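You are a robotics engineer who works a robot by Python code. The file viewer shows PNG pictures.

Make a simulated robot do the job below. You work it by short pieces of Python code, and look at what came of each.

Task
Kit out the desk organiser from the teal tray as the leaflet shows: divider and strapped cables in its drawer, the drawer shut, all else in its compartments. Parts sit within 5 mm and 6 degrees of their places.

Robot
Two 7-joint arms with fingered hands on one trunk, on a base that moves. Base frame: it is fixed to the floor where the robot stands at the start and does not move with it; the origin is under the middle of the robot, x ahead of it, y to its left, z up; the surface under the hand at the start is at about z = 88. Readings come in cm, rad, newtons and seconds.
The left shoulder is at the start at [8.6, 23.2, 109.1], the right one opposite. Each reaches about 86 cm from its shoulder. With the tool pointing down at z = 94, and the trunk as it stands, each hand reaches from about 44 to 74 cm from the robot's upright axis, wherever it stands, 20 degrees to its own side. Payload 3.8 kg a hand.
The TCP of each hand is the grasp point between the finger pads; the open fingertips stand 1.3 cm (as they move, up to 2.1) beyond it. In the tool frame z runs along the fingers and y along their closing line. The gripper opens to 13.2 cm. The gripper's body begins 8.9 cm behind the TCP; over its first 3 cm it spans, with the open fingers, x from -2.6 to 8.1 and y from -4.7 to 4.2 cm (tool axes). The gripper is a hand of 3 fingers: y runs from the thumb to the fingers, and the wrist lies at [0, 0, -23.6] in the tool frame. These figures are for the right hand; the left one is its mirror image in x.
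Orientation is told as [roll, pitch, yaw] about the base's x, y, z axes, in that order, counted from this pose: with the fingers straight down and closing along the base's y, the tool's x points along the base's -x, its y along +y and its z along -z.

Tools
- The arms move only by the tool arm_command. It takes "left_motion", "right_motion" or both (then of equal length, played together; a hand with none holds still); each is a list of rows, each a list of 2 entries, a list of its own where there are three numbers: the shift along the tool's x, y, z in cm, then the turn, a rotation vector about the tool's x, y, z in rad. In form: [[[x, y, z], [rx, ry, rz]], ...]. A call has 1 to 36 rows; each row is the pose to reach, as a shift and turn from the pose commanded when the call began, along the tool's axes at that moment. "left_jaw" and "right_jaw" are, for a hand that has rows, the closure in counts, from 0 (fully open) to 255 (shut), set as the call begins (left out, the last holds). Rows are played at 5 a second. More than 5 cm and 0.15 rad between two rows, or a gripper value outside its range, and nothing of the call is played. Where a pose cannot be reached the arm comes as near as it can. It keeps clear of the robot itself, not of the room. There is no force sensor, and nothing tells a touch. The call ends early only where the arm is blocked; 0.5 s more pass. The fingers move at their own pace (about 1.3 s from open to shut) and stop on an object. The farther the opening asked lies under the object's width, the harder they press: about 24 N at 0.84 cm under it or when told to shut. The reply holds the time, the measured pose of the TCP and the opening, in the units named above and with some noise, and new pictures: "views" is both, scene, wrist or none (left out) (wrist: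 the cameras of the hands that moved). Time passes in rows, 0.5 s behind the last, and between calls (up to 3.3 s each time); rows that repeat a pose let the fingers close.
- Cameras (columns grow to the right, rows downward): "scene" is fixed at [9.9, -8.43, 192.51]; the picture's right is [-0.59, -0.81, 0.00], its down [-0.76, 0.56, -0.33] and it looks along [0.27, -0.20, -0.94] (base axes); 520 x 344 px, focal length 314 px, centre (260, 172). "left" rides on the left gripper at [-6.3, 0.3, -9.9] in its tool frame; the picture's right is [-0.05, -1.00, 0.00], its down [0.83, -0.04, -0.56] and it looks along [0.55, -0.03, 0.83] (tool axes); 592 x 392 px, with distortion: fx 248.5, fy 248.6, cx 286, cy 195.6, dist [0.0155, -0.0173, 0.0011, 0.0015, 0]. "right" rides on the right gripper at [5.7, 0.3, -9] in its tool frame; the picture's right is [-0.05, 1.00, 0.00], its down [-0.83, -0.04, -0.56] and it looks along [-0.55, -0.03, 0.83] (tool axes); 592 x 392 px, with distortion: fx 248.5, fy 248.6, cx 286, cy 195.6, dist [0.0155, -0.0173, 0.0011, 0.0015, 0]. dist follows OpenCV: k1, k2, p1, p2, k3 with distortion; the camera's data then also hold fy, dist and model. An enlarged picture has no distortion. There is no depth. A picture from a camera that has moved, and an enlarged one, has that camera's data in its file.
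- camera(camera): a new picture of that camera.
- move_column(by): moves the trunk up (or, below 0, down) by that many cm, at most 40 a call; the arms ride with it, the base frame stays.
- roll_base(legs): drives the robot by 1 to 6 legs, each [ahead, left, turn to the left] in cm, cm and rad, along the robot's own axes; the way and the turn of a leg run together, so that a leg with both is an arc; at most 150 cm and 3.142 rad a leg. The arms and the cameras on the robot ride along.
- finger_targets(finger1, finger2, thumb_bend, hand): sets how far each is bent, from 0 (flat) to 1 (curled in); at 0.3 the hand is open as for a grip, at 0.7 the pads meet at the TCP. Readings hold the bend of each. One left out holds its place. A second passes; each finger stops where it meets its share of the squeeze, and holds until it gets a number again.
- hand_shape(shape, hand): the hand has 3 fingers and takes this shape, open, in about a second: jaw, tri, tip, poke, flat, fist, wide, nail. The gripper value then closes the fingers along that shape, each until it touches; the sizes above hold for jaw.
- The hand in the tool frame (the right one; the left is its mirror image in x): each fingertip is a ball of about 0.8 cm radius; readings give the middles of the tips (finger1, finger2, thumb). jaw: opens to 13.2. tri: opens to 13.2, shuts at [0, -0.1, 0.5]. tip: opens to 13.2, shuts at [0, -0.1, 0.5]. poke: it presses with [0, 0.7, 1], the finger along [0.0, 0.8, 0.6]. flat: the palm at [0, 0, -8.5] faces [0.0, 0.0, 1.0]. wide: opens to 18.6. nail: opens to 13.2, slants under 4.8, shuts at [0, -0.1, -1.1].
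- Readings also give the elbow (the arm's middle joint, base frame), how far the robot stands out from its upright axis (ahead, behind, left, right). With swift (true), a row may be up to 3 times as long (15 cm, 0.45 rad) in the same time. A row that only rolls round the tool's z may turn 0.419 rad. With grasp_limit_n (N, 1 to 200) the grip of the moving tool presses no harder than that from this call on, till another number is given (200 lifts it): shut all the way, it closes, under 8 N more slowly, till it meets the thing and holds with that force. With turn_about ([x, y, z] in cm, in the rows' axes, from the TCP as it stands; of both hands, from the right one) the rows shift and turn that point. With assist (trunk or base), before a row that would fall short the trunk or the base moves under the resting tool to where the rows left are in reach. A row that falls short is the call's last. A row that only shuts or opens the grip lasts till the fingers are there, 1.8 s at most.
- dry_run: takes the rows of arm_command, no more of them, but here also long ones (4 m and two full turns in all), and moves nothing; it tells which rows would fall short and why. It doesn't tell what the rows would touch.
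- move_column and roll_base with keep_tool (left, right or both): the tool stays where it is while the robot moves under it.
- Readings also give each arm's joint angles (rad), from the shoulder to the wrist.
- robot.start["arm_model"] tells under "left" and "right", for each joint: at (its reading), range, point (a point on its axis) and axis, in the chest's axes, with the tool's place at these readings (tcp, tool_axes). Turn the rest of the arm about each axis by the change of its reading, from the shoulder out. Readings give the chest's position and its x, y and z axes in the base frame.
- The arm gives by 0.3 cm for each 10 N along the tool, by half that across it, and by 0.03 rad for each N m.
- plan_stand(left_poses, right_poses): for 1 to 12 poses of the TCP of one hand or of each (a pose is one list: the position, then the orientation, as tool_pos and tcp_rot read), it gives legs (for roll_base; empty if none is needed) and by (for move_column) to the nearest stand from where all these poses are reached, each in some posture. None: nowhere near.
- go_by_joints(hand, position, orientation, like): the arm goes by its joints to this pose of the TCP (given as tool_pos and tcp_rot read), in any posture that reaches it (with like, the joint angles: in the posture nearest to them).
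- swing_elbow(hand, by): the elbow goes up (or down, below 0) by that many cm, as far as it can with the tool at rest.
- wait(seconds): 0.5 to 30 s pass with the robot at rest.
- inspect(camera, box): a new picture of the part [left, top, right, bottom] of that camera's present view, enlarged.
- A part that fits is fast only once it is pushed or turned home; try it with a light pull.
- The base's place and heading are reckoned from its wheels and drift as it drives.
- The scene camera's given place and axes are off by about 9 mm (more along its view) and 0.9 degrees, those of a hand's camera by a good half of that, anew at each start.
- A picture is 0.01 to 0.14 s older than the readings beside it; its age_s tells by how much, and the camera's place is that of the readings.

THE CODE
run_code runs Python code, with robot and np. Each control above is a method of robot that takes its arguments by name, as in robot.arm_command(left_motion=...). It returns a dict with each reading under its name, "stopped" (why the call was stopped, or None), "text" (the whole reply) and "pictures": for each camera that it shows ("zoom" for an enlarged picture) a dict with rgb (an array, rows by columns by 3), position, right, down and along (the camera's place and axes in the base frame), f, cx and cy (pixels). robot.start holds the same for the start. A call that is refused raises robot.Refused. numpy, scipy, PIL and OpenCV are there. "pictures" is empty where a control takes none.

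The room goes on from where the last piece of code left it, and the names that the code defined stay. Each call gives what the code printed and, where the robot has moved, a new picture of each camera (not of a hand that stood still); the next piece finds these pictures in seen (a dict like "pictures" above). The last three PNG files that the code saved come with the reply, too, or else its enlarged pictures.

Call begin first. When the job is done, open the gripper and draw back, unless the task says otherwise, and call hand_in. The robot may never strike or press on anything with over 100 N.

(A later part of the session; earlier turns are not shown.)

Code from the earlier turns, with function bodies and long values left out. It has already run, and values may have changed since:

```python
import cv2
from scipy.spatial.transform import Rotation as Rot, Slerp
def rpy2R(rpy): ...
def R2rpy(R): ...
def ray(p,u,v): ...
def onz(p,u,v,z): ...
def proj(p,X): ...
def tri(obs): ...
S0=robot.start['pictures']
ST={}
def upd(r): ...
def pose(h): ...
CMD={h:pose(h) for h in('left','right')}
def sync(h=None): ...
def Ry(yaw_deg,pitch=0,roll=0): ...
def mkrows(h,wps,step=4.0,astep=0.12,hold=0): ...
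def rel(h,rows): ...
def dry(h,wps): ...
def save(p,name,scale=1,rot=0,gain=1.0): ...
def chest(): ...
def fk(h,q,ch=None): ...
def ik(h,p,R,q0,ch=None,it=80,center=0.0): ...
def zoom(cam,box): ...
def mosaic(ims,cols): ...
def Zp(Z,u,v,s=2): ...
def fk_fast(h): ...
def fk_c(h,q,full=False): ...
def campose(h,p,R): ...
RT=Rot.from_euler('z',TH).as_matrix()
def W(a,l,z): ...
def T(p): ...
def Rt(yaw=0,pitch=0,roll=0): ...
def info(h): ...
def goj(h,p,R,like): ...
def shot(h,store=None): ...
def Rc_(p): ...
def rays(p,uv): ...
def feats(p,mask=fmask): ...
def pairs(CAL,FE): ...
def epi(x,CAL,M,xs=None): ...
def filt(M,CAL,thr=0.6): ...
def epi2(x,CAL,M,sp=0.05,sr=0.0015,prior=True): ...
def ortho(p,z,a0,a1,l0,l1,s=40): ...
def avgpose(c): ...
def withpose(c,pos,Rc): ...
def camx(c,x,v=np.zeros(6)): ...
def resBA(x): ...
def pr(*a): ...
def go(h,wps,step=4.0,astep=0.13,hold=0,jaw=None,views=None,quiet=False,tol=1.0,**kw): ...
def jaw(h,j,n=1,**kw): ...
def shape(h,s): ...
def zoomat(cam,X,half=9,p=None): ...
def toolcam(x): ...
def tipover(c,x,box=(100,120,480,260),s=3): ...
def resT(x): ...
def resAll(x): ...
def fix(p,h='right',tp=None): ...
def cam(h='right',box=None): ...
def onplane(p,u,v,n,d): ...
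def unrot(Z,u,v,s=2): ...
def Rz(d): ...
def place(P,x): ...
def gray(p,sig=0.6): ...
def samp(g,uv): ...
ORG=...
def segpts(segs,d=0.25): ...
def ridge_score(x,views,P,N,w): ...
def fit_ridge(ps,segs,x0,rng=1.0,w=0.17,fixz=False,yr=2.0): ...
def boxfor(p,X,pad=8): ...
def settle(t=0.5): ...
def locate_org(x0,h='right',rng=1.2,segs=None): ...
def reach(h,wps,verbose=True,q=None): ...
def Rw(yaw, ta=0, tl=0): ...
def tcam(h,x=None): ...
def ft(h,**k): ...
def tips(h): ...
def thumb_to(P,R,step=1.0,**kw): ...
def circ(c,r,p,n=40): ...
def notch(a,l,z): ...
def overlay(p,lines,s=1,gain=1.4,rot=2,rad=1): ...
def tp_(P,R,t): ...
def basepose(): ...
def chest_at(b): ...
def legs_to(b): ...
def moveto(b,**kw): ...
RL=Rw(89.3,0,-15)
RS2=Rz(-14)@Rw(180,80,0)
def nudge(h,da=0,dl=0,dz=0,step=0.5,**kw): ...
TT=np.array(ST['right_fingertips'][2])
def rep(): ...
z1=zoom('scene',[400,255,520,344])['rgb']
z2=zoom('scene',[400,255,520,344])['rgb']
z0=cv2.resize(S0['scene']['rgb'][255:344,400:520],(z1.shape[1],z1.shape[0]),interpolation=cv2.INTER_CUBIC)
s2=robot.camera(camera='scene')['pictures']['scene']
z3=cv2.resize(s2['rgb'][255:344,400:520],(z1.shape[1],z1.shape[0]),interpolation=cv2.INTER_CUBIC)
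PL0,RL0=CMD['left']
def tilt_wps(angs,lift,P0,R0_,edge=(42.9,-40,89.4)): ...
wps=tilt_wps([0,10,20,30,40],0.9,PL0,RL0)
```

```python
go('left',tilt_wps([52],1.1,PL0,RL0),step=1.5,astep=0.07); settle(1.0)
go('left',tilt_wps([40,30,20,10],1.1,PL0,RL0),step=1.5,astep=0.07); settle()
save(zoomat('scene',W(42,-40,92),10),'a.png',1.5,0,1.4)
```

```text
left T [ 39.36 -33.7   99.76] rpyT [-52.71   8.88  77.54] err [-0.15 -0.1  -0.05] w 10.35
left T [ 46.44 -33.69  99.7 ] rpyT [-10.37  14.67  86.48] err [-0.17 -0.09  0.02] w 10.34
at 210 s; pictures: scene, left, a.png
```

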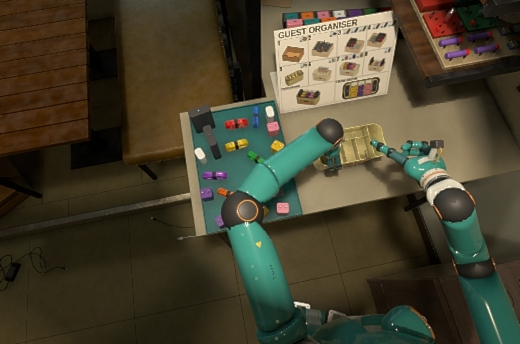

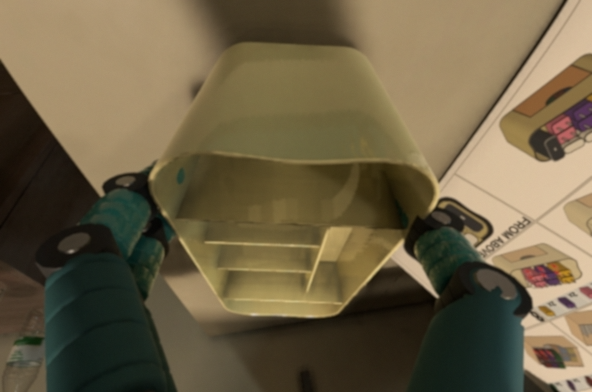

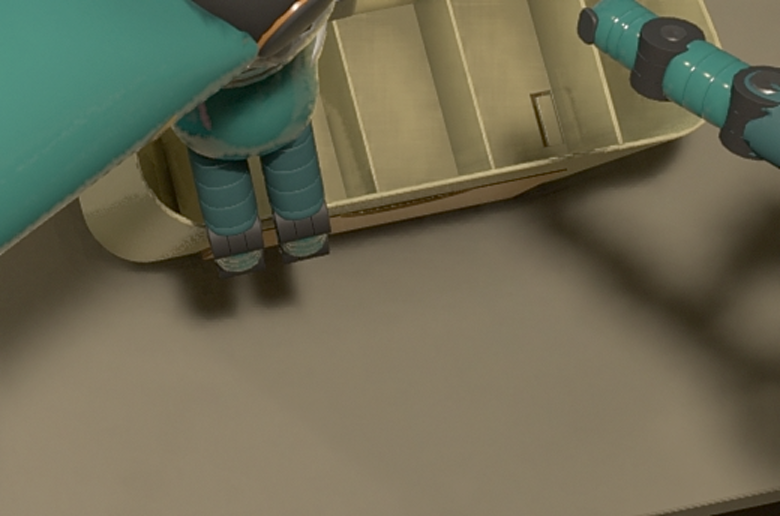

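```python
go('left',tilt_wps([0],1.0,PL0,RL0),step=1.0,astep=0.06)
go('left',[(PL0+[0,0,-0.9],RL0)],step=0.4); settle()
jaw('left',0,5); go('left',[(W(48,-33,102),RL,2),(W(47,-33,108),Rw(80,0,0))])
for b in [(-16,-22,-25),(-16,-21,-30)]:
    ch=chest_at(b); print(b)
    for l_,tl in((-38,-15),(-40,-20)):
        q,e,m,el=ik('left',W(48.1,l_,96.8),Rw(90,0,tl),ST['left_joint angles'],ch,center=0.1); print('  L %.3f %.2f'%(e,m),q,T(el))
    q=np.array([0.754,0.143,-0.819,1.644,-0.627,-1.018,2.663])
    for a in (44,38):
        q,e,m,el=ik('right',tp_((a,-40.4,93),RS2,TT),RS2,q,ch); print('  R %.3f %.2f'%(e,m),q,T(el))
save(zoomat('scene',W(46,-40,92),10),'a.png',1,0,1.4)
```

```text
left T [ 48.15 -33.63  98.83] rpyT [ 0.   15.01 89.34] err [ 0.   -0.03  0.03] w 10.34
left T [ 48.1  -33.6   96.94] rpyT [-0.06 15.3  89.17] err [-0.05 -0.    0.04] w 10.32
left T [ 48.11 -33.6   96.91] rpyT [-0.23 15.24 89.11] err [-0.04  0.    0.01] w 13.15
left T [ 46.86 -33.02 108.09] rpyT [ 0.06  0.34 80.12] err [-0.14 -0.02  0.09] w 13.15
(-16, -22, -25)
  L 0.000 0.73 [ 1.74  0.69 -1.47  0.87 -1.23  1.28  0.94] [ 28.97  -8.96 121.41]
  L 0.000 0.80 [ 1.72  0.68 -1.44  0.87 -1.21  1.21  0.93] [ 29.02  -8.95 120.73]
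  R 0.000 0.34 [ 0.79  0.26 -0.74  1.6  -0.51 -0.9   2.66] [ -6.77 -56.49  92.17]
  R 0.000 0.38 [ 0.65  0.34 -0.77  1.84 -0.53 -0.98  2.62] [-11.43 -58.02  90.28]
(-16, -21, -30)
  L 0.000 0.76 [ 1.71  0.83 -1.47  1.01 -1.25  1.25  1.03] [ 30.9   -7.52 121.87]
  L 0.000 0.83 [ 1.69  0.82 -1.44  1.01 -1.23  1.18  1.01] [ 30.96  -7.51 121.18]
  R 0.000 0.34 [ 0.84  0.21 -0.78  1.52 -0.49 -0.83  2.66] [ -7.7  -54.94  93.  ]
  R 0.000 0.38 [ 0.71  0.3  -0.8   1.77 -0.49 -0.92  2.62] [-12.44 -56.6   90.91]
at 216 s; pictures: scene, left, a.png
```

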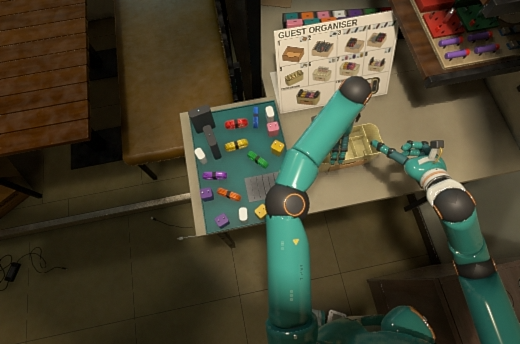

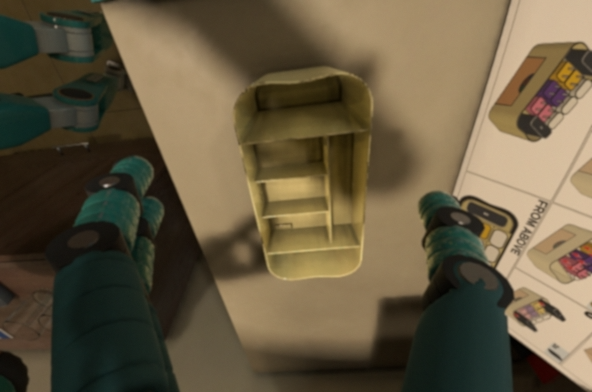

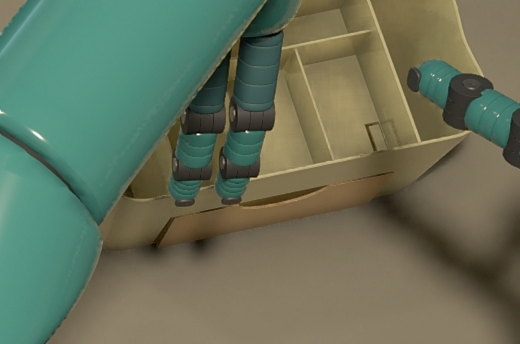

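```python
go('left',[(W(45,-31,108),Rw(80,0,0))],quiet=True)
moveto((-16.5,-19.5,-30))
go('left',[(W(47.5,-34,107),Rw(80,0,-5))])
XO,Zo=locate_org([48.1,-40.4,97.85,0],'left',1.5)
save(overlay(Zo,[(place(segpts(ORG)[0],XO),(255,0,0))],1,1.2,0),'a.png')
RL=Rw(90+XO[3],0,-18)
reach('left',[(W(XO[0],XO[1]+2.5,101),RL),(W(XO[0],XO[1]+1.5,96.7),RL)])
```

```text
base [-16.59 -19.6  -30.06] None
left T [ 47.26 -33.97 107.09] rpyT [-0.8   4.7  79.77] err [-0.24  0.03  0.09] w 13.15
org [ 47.94 -40.31  97.76   0.21] 0.36
reach True margin 0.59 j4min 0.91 [ 1.7   0.77 -1.44  0.94 -1.24  1.22  1.  ] elb [ 30.26  -7.45 121.04]
at 220 s; pictures: scene, right, left, a.png
```

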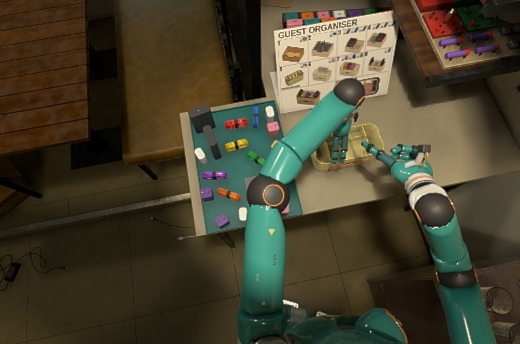

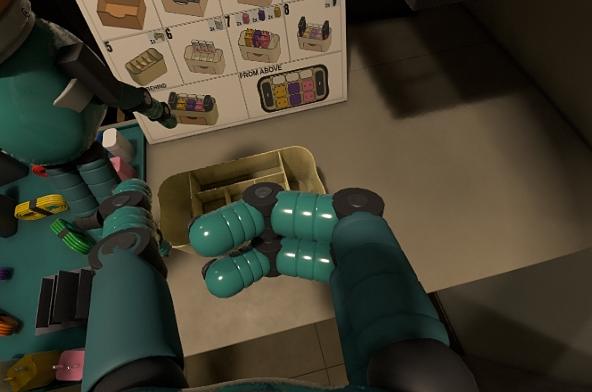

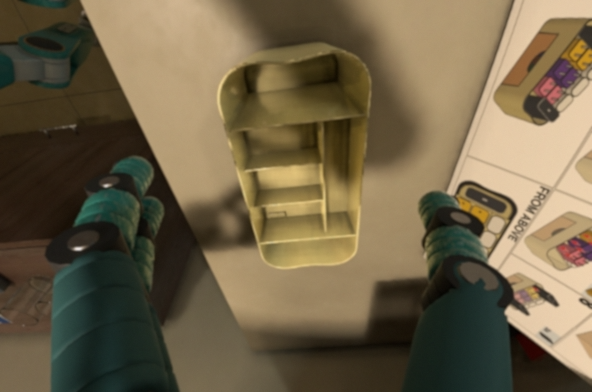

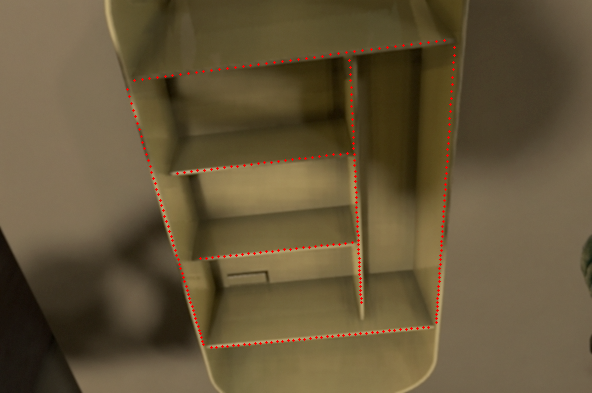

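```python
go('left',[(W(48.05,XO[1]+2.5,101),RL),(W(48.05,XO[1]+1.7,96.8),RL,1.5)])
jaw('left',105,6,grasp_limit_n=30); nudge('left',0,0,-0.25); print(tips('left'))
go('right',[(W(35,-47,110),Rz(-12)@Rw(180,68,0))],step=2.5); info('right')
go('right',[(tp_((37,-40.4,99),RS2,TT),RS2)],step=2.5); info('right')
thumb_to((40.5,-40.4,93.0),RS2,2); settle(); info('right'); print(tips('right'))
Za=cam('right',[30,100,300,280]); save(overlay(Za,[(notch(42.7,-40.4,93.55),(255,0,0))],1.5,1.4,0),'a.png')
```

```text
left T [ 47.93 -38.42  96.93] rpyT [ 0.23 17.82 90.43] err [-0.12  0.19  0.13] w 13.15
left T [ 47.95 -38.55  97.03] rpyT [ 0.29 17.82 90.43] err [-0.1   0.07  0.23] w 10.33
left T [ 47.97 -38.56  97.  ] rpyT [ 0.23 17.88 90.43] err [-0.08  0.05  0.45] w 10.29
[[ 42.14 -37.63  96.18]
 [ 42.01 -39.87  96.88]
 [ 54.14 -38.6   96.53]]
right T [ 34.88 -47.04 110.07] rpyT [ -0.17  67.9  167.72] err [-0.12 -0.04  0.07] w 6.02
right T [ 34.88 -47.04 110.07] rpyT [ -0.17  67.9  167.72] w 6.02 q [1.033, 0.223, -0.478, 1.97, 0.065, -1.494, 2.162] elb [ -3.65 -55.11  98.2 ]
right T [ 34.7  -48.21  99.06] rpyT [ -0.17  80.04 165.6 ] err [-0.05 -0.12  0.  ] w 6.02
right T [ 34.7  -48.21  99.06] rpyT [ -0.17  80.04 165.6 ] w 6.02 q [0.691, 0.239, -0.623, 1.894, -0.342, -0.983, 2.339] elb [-12.54 -53.65  90.42]
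right T [ 38.33 -48.22  93.09] rpyT [ -0.4   80.1  165.37] err [ 0.08 -0.13  0.03] w 6.02
right T [ 38.3  -48.22  93.09] rpyT [ -0.23  80.04 165.43] w 6.02 q [0.691, 0.18, -0.642, 1.642, -0.469, -0.789, 2.459] elb [-11.99 -52.16  90.27]
[[ 34.79 -45.09  95.03]
 [ 34.42 -44.98  92.61]
 [ 40.6  -40.54  93.04]]
at 229 s; pictures: scene, right, left, a.png
```

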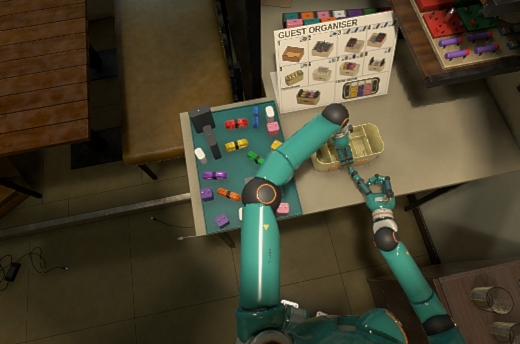

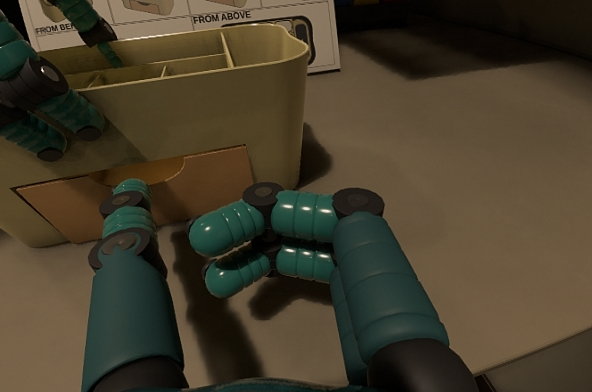

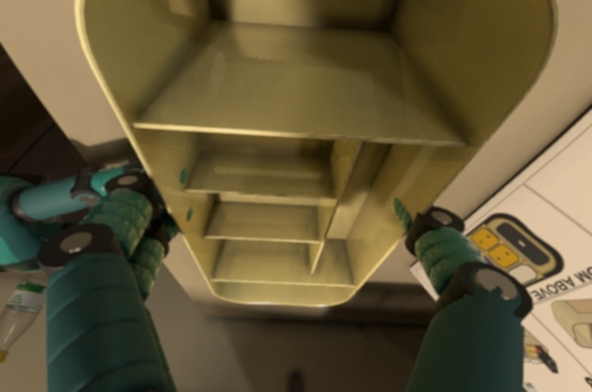

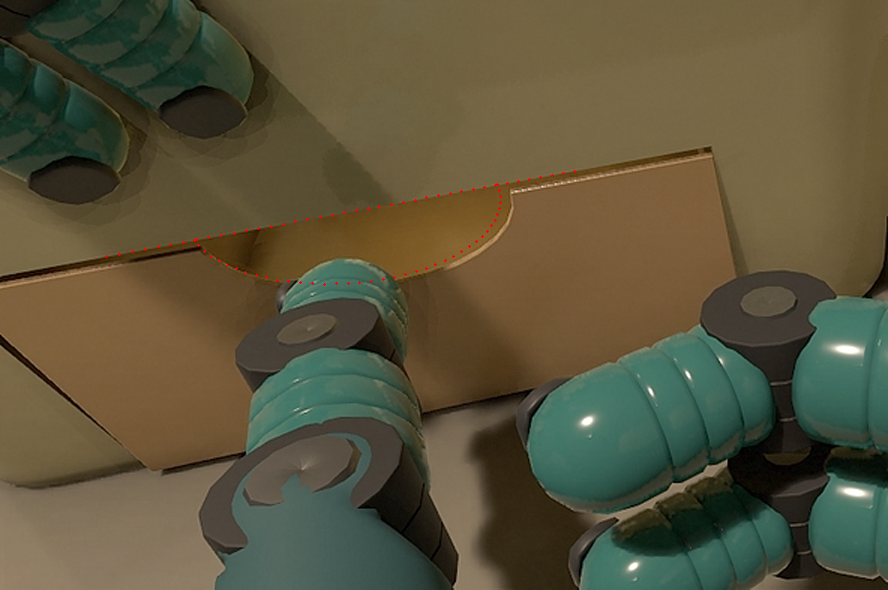

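```python
ims=[]
thumb_to((42.0,-40.45,93.0),RS2,1.0,quiet=True)
thumb_to((44.0,-40.45,92.95),RS2,0.25,quiet=True); rep()
thumb_to((44.6,-40.45,92.85),RS2,0.2,quiet=True); rep()
nudge('right',-0.3,0,-1.25,step=0.3,quiet=True,tol=1.5); rep()
nudge('right',-0.8,0,0,step=0.2,quiet=True,tol=1.5); rep()
nudge('right',-0.8,0,0,step=0.2,quiet=True,tol=1.5); rep()
nudge('right',-0.8,0,0,step=0.2,quiet=True,tol=1.5); rep()
save(mosaic(ims,3),'a.png',0.9,0,1.5)
```

```text
[ 43.97 -40.6   92.73] [-0.   -0.16 -0.13] [ 0.12  0.06 -0.68] [ 48.04 -38.57  96.87]
[ 44.48 -40.6   92.67] [-0.06 -0.17 -0.1 ] [ 0.35 -0.05 -0.63] [ 48.03 -38.57  96.86]
[ 44.39 -40.61  92.44] [ 0.05 -0.15  0.63] [-0.04  0.44  1.49] [ 47.9  -38.53  96.93]
[ 43.67 -40.39  92.37] [0.16 0.06 0.56] [0.19 0.55 1.44] [ 47.95 -38.49  96.97]
[ 42.95 -40.31  92.34] [0.2  0.16 0.55] [-0.16  0.42  1.34] [ 47.92 -38.5   96.97]
[ 42.11 -40.39  92.32] [0.16 0.07 0.55] [-0.18  0.57  1.2 ] [ 47.91 -38.51  96.98]
at 241 s; pictures: scene, right, a.png
```

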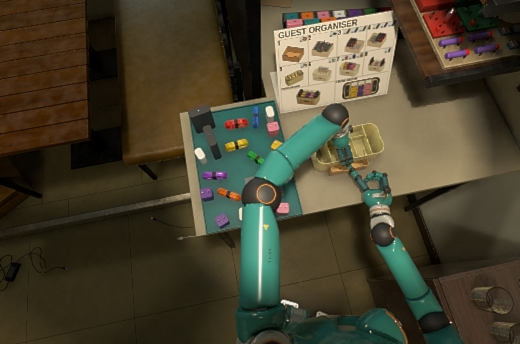

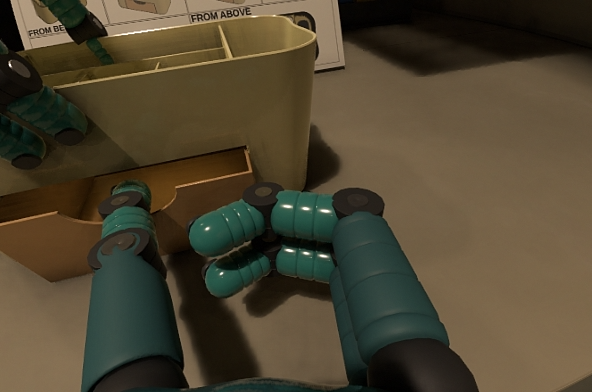

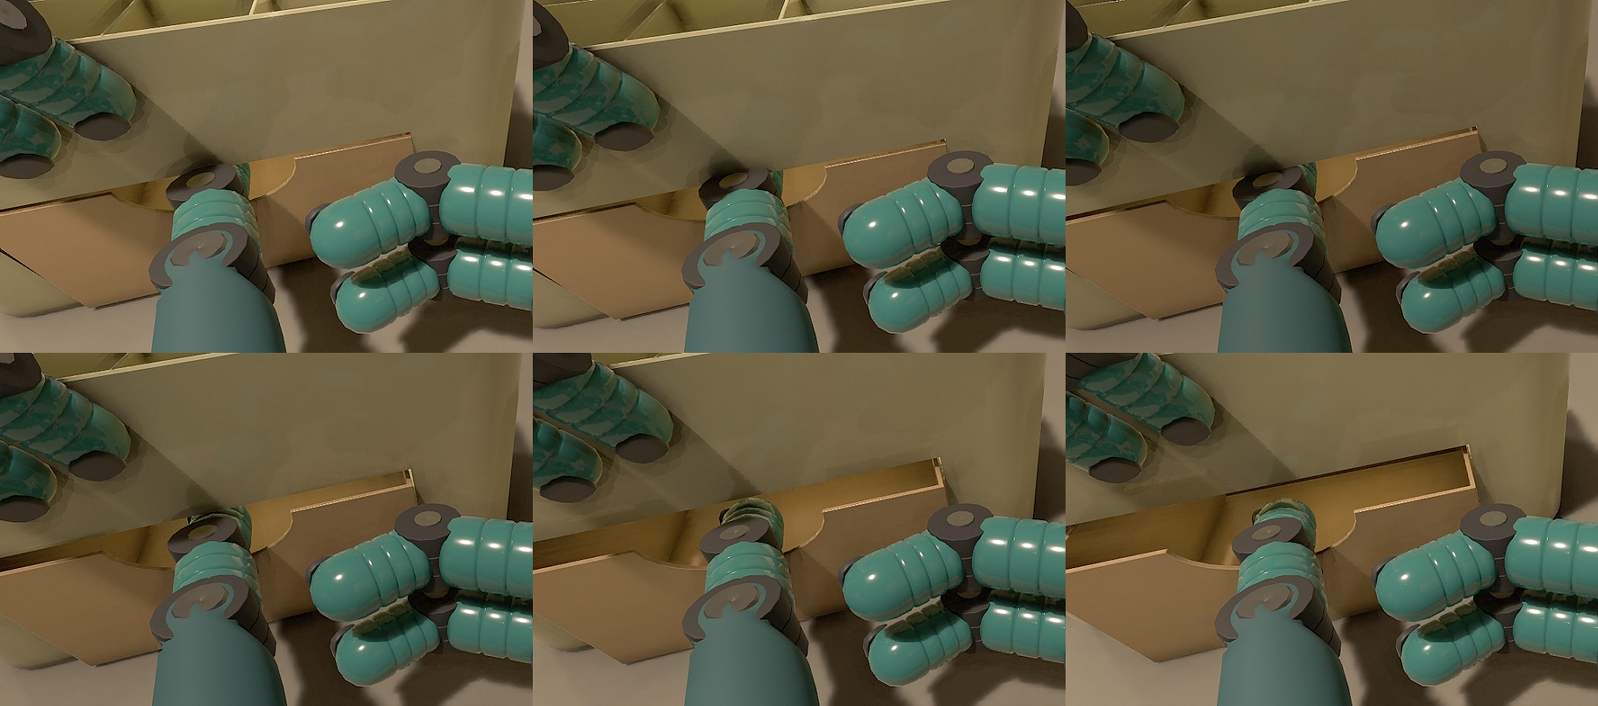

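```python
p,R=CMD['right']; dry('right',[(p+W(-4,0,0.3),R),(p+W(-8,0,0.3),R)]);
ims=[]
nudge('right',-1.5,0,0.3,step=0.3,quiet=True,tol=1.5); rep()
nudge('right',-3.0,0,0,step=0.4,quiet=True,tol=1.5); rep(); info('right')
save(zoomat('scene',W(41,-40,92),9),'a.png',1.5,0,1.4)
```

```text
every row is in reach
right fingertips at the last pose, as now bent (base frame): [[6.5, -52.8, 93.9], [6.1, -52.6, 91.5], [13.6, -51.1, 91.9]]
[ 40.51 -40.46  92.19] [0.07 0.   0.19] [-0.16  0.18  0.73] [ 47.94 -38.51  96.96]
[ 37.44 -40.48  92.22] [ 0.01 -0.02  0.22] [-0.1   0.35  0.72] [ 47.94 -38.51  96.96]
right T [ 35.16 -48.16  92.18] rpyT [ -4.13  80.33 161.71] w 6.03 q [0.599, 0.206, -0.646, 1.751, -0.49, -0.798, 2.45] elb [-15.01 -52.15  88.65]
at 245 s; pictures: scene, right, a.png
```

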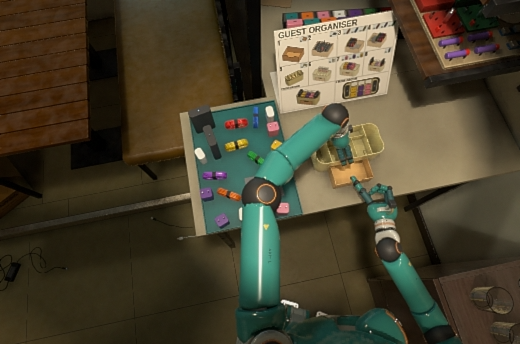

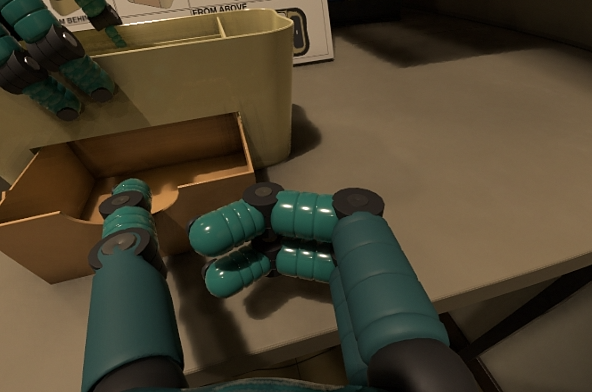

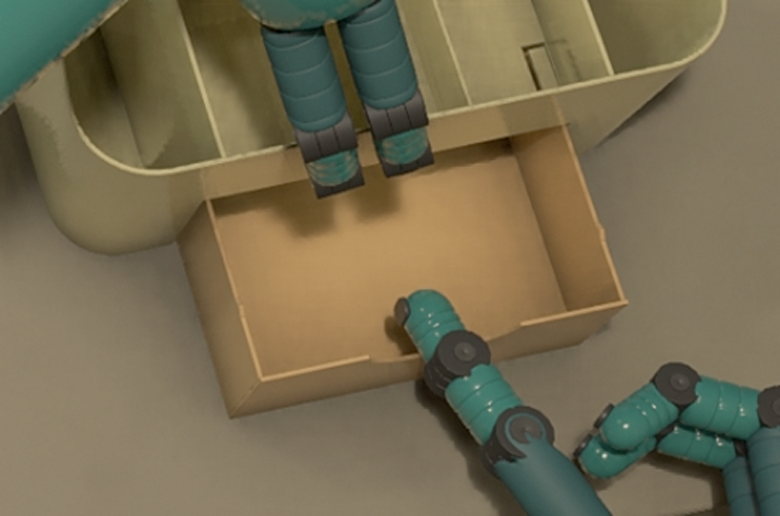

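```python
Zs=zoomat('scene',W(41,-40,92),9)
for n,uv,z in [('FL',(260,380),93.3),('FR',(627,303),93.3),('FRin_bottom',(567,311),88.7),('BRin_bottom',(511,142),88.7),('lintR',(566,125),93.55),('lintL',(207,200),93.55)]:
    print(n,T(onz(Zs,*Zp(Zs,*uv,1.5),z)))
Za=cam('right',[0,90,300,290])
save(Za,'a.png',2,0,1.7)
```

```text
FL [ 37.28 -33.92  93.3 ]
FR [ 37.49 -47.    93.3 ]
FRin_bottom [ 38.77 -46.82  88.7 ]
BRin_bottom [ 45.4 -46.8  88.7]
lintR [ 44.1  -46.85  93.55]
lintL [ 43.84 -33.83  93.55]
at 245 s; pictures: a.png
```

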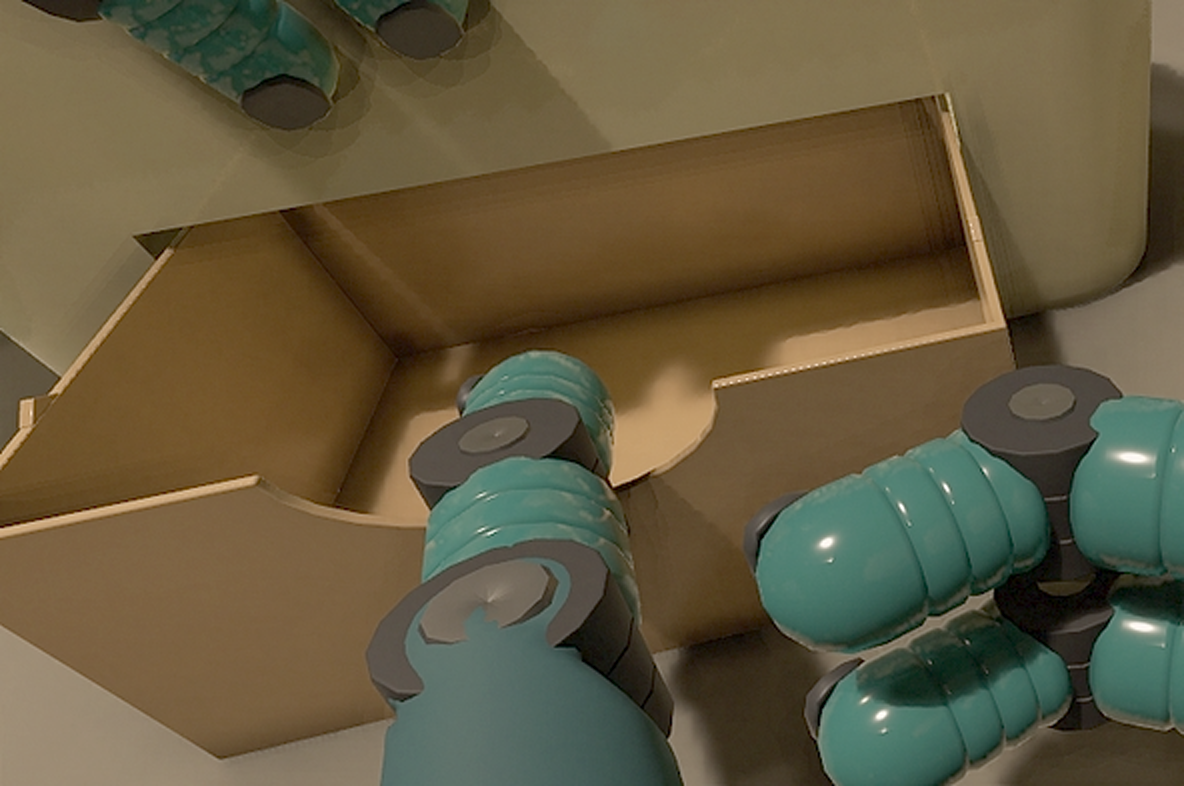

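```python
for n,uv,z in [('FRtop',(1005,324),93.25),('notchL',(258,477),93.25),('notchR',(713,381),93.25),('BLin',(398,358),88.65),('BRin',(966,245),88.65),('FLbot',(219,757),88.4),('lintR',(948,93),93.55),('lintL',(133,236),93.55)]:
    print(n,T(onz(Za,*Zp(Za,*uv,2),z)))
save(np.zeros((8,8,3),np.uint8),'a.png')
```

```text
FRtop [ 36.02 -46.93  93.25]
notchL [ 36.08 -37.82  93.25]
notchR [ 36.1  -43.13  93.25]
BLin [ 45.35 -34.4   88.65]
BRin [ 45.43 -46.87  88.65]
FLbot [ 35.98 -34.28  88.4 ]
lintR [ 42.73 -47.05  93.55]
lintL [ 42.6  -33.86  93.55]
at 245 s; pictures: a.png
```

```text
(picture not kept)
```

```python
ims=[]
nudge('right',-2.35,0,0.05,step=0.3,quiet=True,tol=1.5); rep()
nudge('right',0,0,1.2,step=0.3,quiet=True); nudge('right',-0.3,0,4,step=1.5,quiet=True); settle(); info('right')
Za=cam('right',[0,90,330,310]); save(Za,'a.png',1.5,0,1.7)
Zs=zoomat('scene',W(40,-40,92),8); save(Zs,'b.png',1.5,0,1.4)
```

```text
[ 35.19 -40.52  92.28] [ 0.09 -0.05  0.22] [-0.21  0.36  0.79] [ 47.94 -38.51  96.96]
right T [ 32.54 -48.35  97.22] rpyT [ -0.29  80.04 165.66] w 6.03 q [0.616, 0.271, -0.644, 1.953, -0.377, -0.969, 2.36] elb [-14.88 -53.65  89.35]
at 251 s; pictures: scene, right, a.png, b.png
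```

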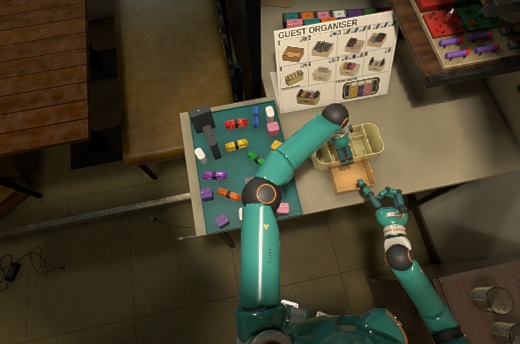

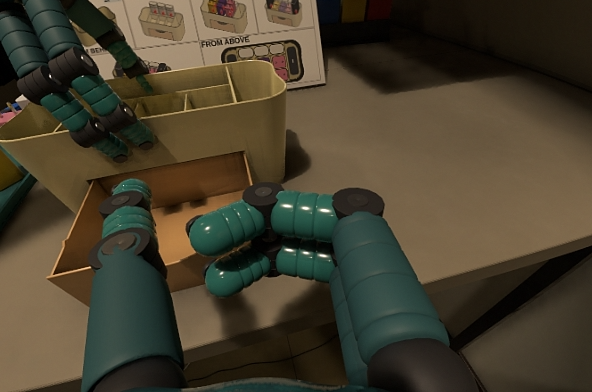

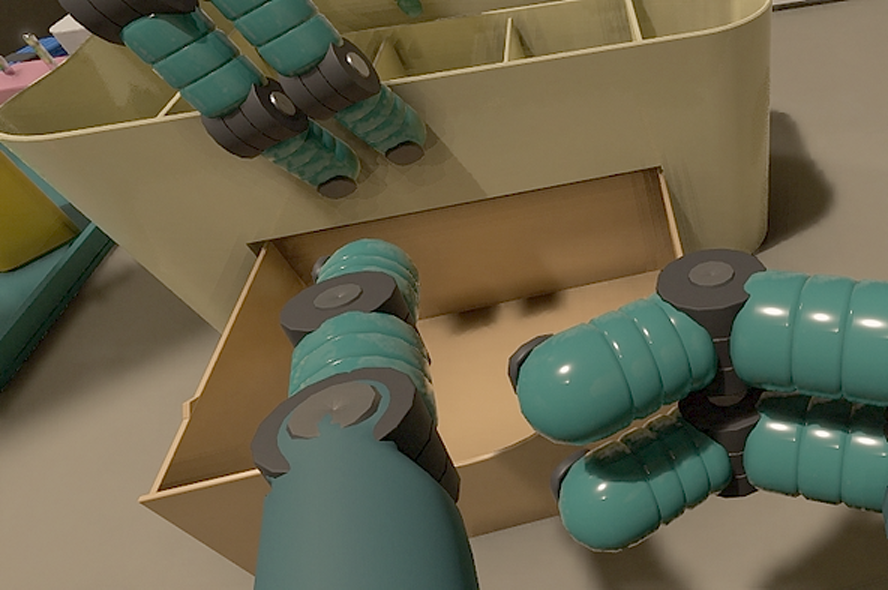

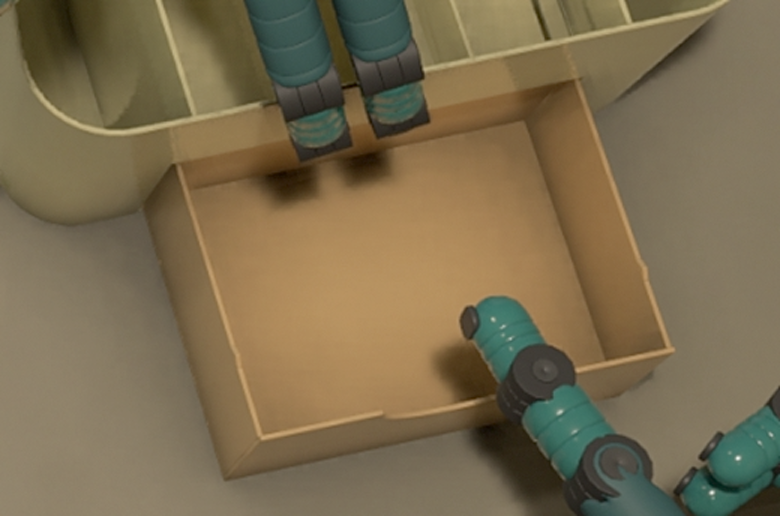

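```python
go('right',[(W(34,-47,104),Rz(-10)@Rw(180,74,0)),(W(37,-47,113),Rz(-8)@Rw(180,62,0))],step=2.5); info('right')
nudge('left',0,0,0.3,quiet=True); jaw('left',0,5); go('left',[(W(48,-37,102),RL,2),(W(45,-30,112),Rw(80,0,-5)),(W(40,-12,114),Rw(40,0,0))]); info('left')
go('right',[(W(38,-47,116),Rz(-8)@Rw(-135,45,0))],step=2.5); info('right')
save(np.zeros((8,8,3),np.uint8),'a.png')
```

```text
right T [ 36.98 -47.07 113.06] rpyT [ -0.17  62.05 171.68] err [-0.02 -0.07  0.06] w 6.03
right T [ 36.98 -47.07 113.06] rpyT [ -0.17  62.05 171.68] w 6.03 q [1.194, 0.25, -0.417, 1.836, 0.279, -1.55, 2.11] elb [ -0.86 -56.27 102.77]
left T [ 47.93 -38.59  96.99] rpyT [ 0.17 17.82 90.37] err [-0.12  0.02  0.14] w 13.04
left T [ 39.89 -11.86 114.33] rpyT [ 0.11 -0.06 39.73] err [-0.11  0.14  0.33] w 13.04
left T [ 39.89 -11.86 114.33] rpyT [ 0.11 -0.06 39.73] w 13.04 q [2.011, 1.484, -1.496, 1.639, -1.183, 1.735, 0.241] elb [ 24.5   13.09 131.91]
right T [ 38.05 -47.08 115.92] rpyT [  35.52   29.85 -133.02] err [ 0.05 -0.08 -0.08] w 6.03
right T [ 38.05 -47.08 115.92] rpyT [  35.52   29.85 -133.02] w 6.03 q [1.513, 0.36, -0.52, 1.529, 0.679, -1.682, 1.41] elb [  2.25 -58.14 114.  ]
at 260 s; pictures: scene, right, left, a.png
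```

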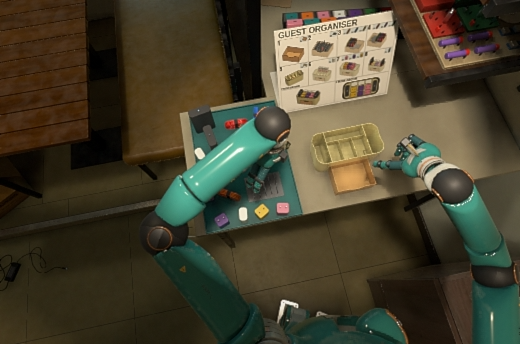

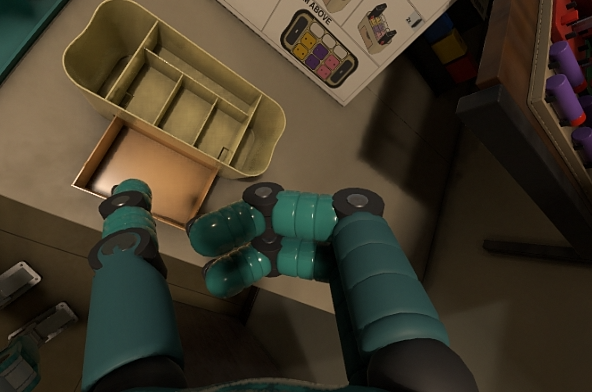

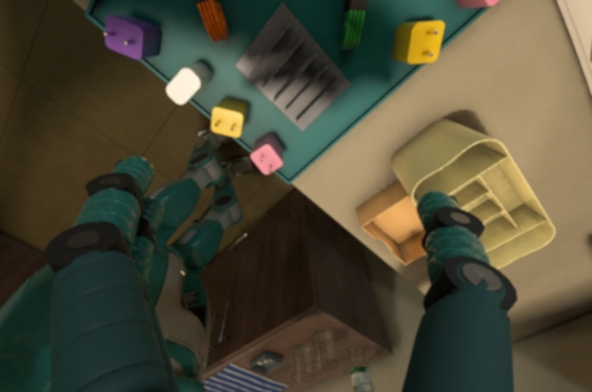

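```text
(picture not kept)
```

```python
moveto((-8,-8,0)); info('right'); info('left')
shape('right','jaw'); jaw('right',0,1,quiet=True,grasp_limit_n=20)
wps=[(W(46,-20,114),Rw(-60,20,0)),(W(40,-36,112),Rw(0,0,0))]
reach('right',wps); go('right',wps); info('right')
go('left',[(W(34,32,112),Rw(30,0,0))]); info('left')
ZT=[zoom('scene',b) for b in ([183,96,290,168],[193,163,305,238],[183,130,295,204])]
save(np.zeros((8,8,3),np.uint8),'a.png')
```

```text
base [-7.89 -7.88 -0.38] None
right T [ 53.22  -4.46 115.9 ] rpyT [  35.52   30.02 -103.4 ] w 6.03 q [1.513, 0.36, -0.518, 1.531, 0.679, -1.682, 1.414] elb [ 27.57 -31.94 113.66]
left T [ 37.46  27.08 114.23] rpyT [ 0.17 -0.06 69.81] w 13.04 q [2.011, 1.48, -1.496, 1.635, -1.183, 1.737, 0.243] elb [ 11.79  40.87 131.93]
reach True margin 0.24 j4min 1.56 [ 1.82  1.29 -1.25  1.6   1.87 -1.77 -0.82] elb [ 16.87 -53.74 128.91]
right T [ 39.84 -35.89 111.97] rpyT [ 0.06 -0.23  0.36] err [-0.16  0.11 -0.03] w 13.2
right T [ 39.84 -35.89 111.97] rpyT [ 0.06 -0.23  0.36] w 13.2 q [1.712, 1.26, -1.077, 1.607, 1.808, -1.843, -0.798] elb [ 17.83 -53.72 126.81]
left T [ 33.93  32.02 112.03] rpyT [ 0.   -0.11 30.1 ] err [-0.07  0.02  0.03] w 13.04
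left T [ 33.93  32.02 112.03] rpyT [ 0.   -0.11 30.1 ] w 13.04 q [1.901, 1.656, -1.431, 1.749, -1.216, 1.719, -0.524] elb [  6.99  44.22 130.09]
at 271 s; pictures: scene, right, left, a.png
```

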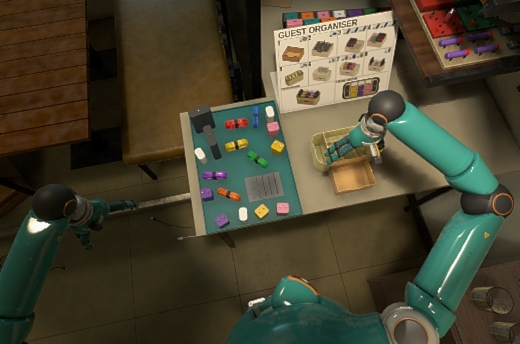

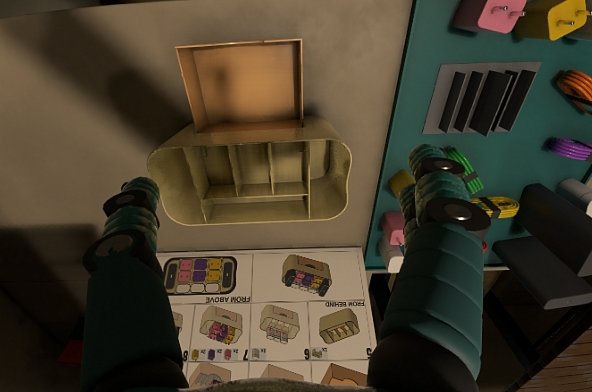

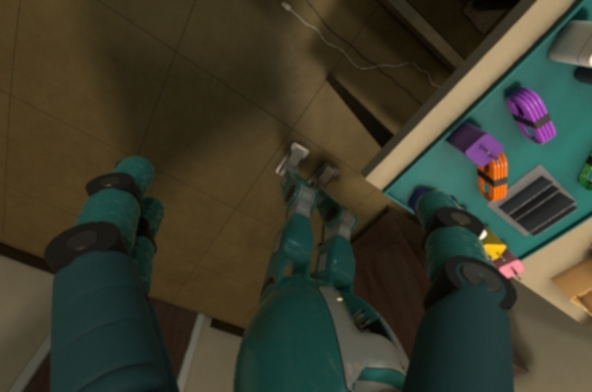

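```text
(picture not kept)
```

```python
go('right',[(W(39,-40.3,104),Rw(0))]); settle()
XO,Zo=locate_org([48.05,-40.4,97.8,0])
p=cam(); D1=cam('right',boxfor(p,[W(33,-33,93.3),W(43.5,-47.5,93.3),W(33,-47.5,93.3),W(43.5,-33,93.3)],6))
go('right',[(W(40,-30,108),Rw(0)),(W(43,-11.5,103),Rw(0))]); settle()
p=cam(); V1=cam('right',boxfor(p,[W(38,-4,89),W(49,-19,89),W(38,-19,91),W(49,-4,91)],6))
go('right',[(W(40,-17,104),Rw(80))]); settle()
p=cam(); V2=cam('right',boxfor(p,[W(38,-4,89),W(49,-19,89),W(38,-19,91),W(49,-4,91)],6))
save(ortho(D1,93.3,32,45,-48.5,-32,60),'a.png',1,0,1.3)
save(np.hstack([np.rot90(V1['rgb'][:392],2),V2['rgb'][:392]]),'b.png',1.5,0,1.5)
```

```text
right T [ 38.97 -40.21 103.96] rpyT [-0.06 -0.17  0.19] err [-0.03  0.09 -0.04] w 13.2
org [ 48.87 -39.95  97.63   0.24] 0.69
right T [ 42.97 -11.56 102.98] rpyT [-0.11 -0.06  0.19] err [-0.03 -0.06 -0.02] w 13.2
right T [ 39.94 -16.98 104.04] rpyT [ 0.   -0.23 80.18] err [-0.06  0.02  0.04] w 13.2
at 279 s; pictures: scene, right, a.png, b.png
```

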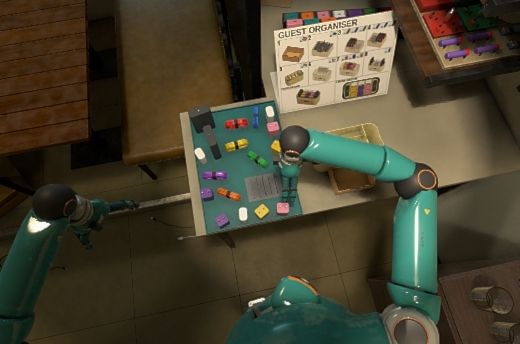

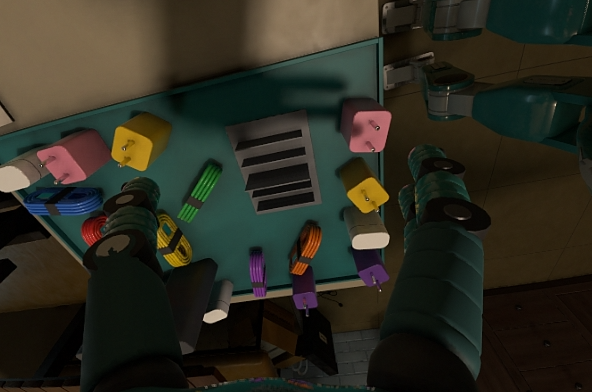

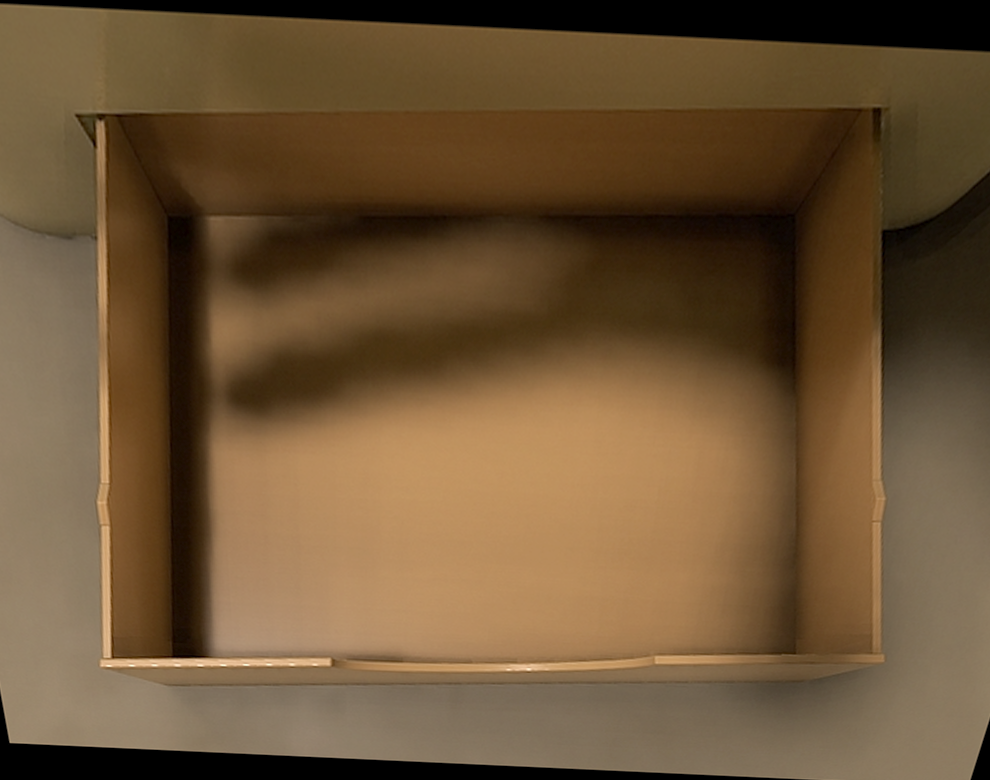

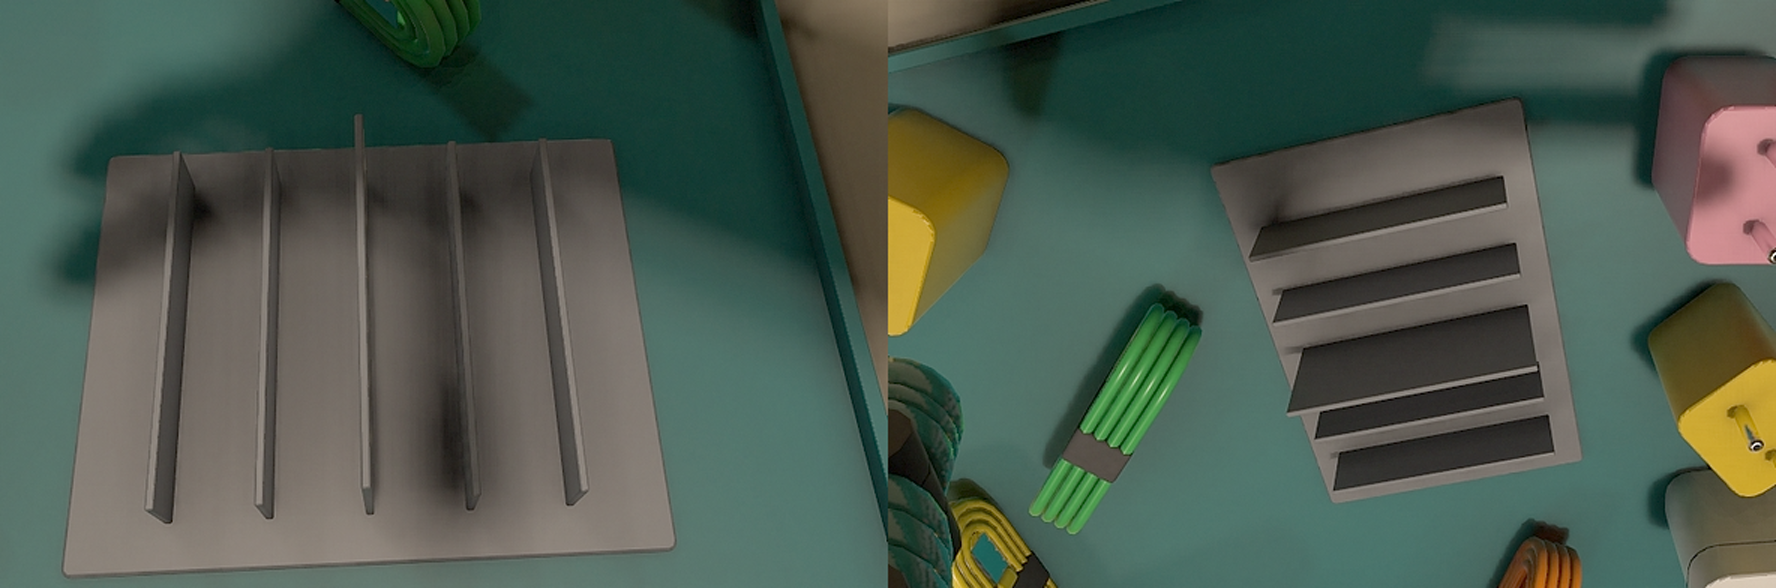

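```python
def v1(u,v): return 591-((u+.5)/1.5-.5),391-((v+.5)/1.5-.5)
def v2(u,v): return (u-888+.5)/1.5-.5,(v+.5)/1.5-.5
pts=dict(FL=((62,574),(1581,460)),FR=((676,546),(1520,97)),BR=((612,139),(1211,167)),BL=((108,157),(1335,502)),
 cF=((366,486),(1538,368)),cB=((358,115),(1287,413)),r2F=((585,489),(1507,205)),r2B=((543,140),(1250,258)),r1F=((477,494),(1520,273)),r1B=((452,142),(1273,322)),l2F=((149,509),(1554,451)),l2B=((177,153),(1333,489)),cFb=((370,513),(1527,306)))
PD={}
for n,(a,b) in pts.items():
    X,res=tri([(V1,*v1(*a)),(V2,*v2(*b))]); PD[n]=T(X); print(n,T(X),res[0].round(2))
print(np.linalg.norm(PD['FL']-PD['FR']),np.linalg.norm(PD['BL']-PD['BR']),np.linalg.norm(PD['FL']-PD['BL']),np.linalg.norm(PD['FR']-PD['BR']))
save(np.hstack([ortho(ZT[0],92,50,78,-22,14,25),ortho(ZT[1],92,29,57,-22,14,25)]),'a.png',1,0,1.3)
```

```text
FL [37.78 -4.1  88.53] 0.02
FR [ 37.69 -16.51  88.44] 0.0
BR [ 46.54 -16.57  88.52] 0.01
BL [46.64 -4.09 88.4 ] 0.06
cF [ 38.57 -10.35  92.42] 0.01
cB [ 45.78 -10.38  92.24] 0.02
r2F [ 38.56 -14.46  90.72] 0.02
r2B [ 45.71 -14.52  90.66] 0.03
r1F [ 38.57 -12.41  90.63] 0.01
r1B [ 45.77 -12.46  90.59] 0.01
l2F [38.61 -6.18 90.6 ] 0.01
l2B [45.84 -6.19 90.48] 0.0
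cFb [ 38.58 -10.31  88.57] 0.02
12.415502208516738 12.474808284556385 8.863189747940131 8.855701301989061
at 279 s; pictures: a.png
```

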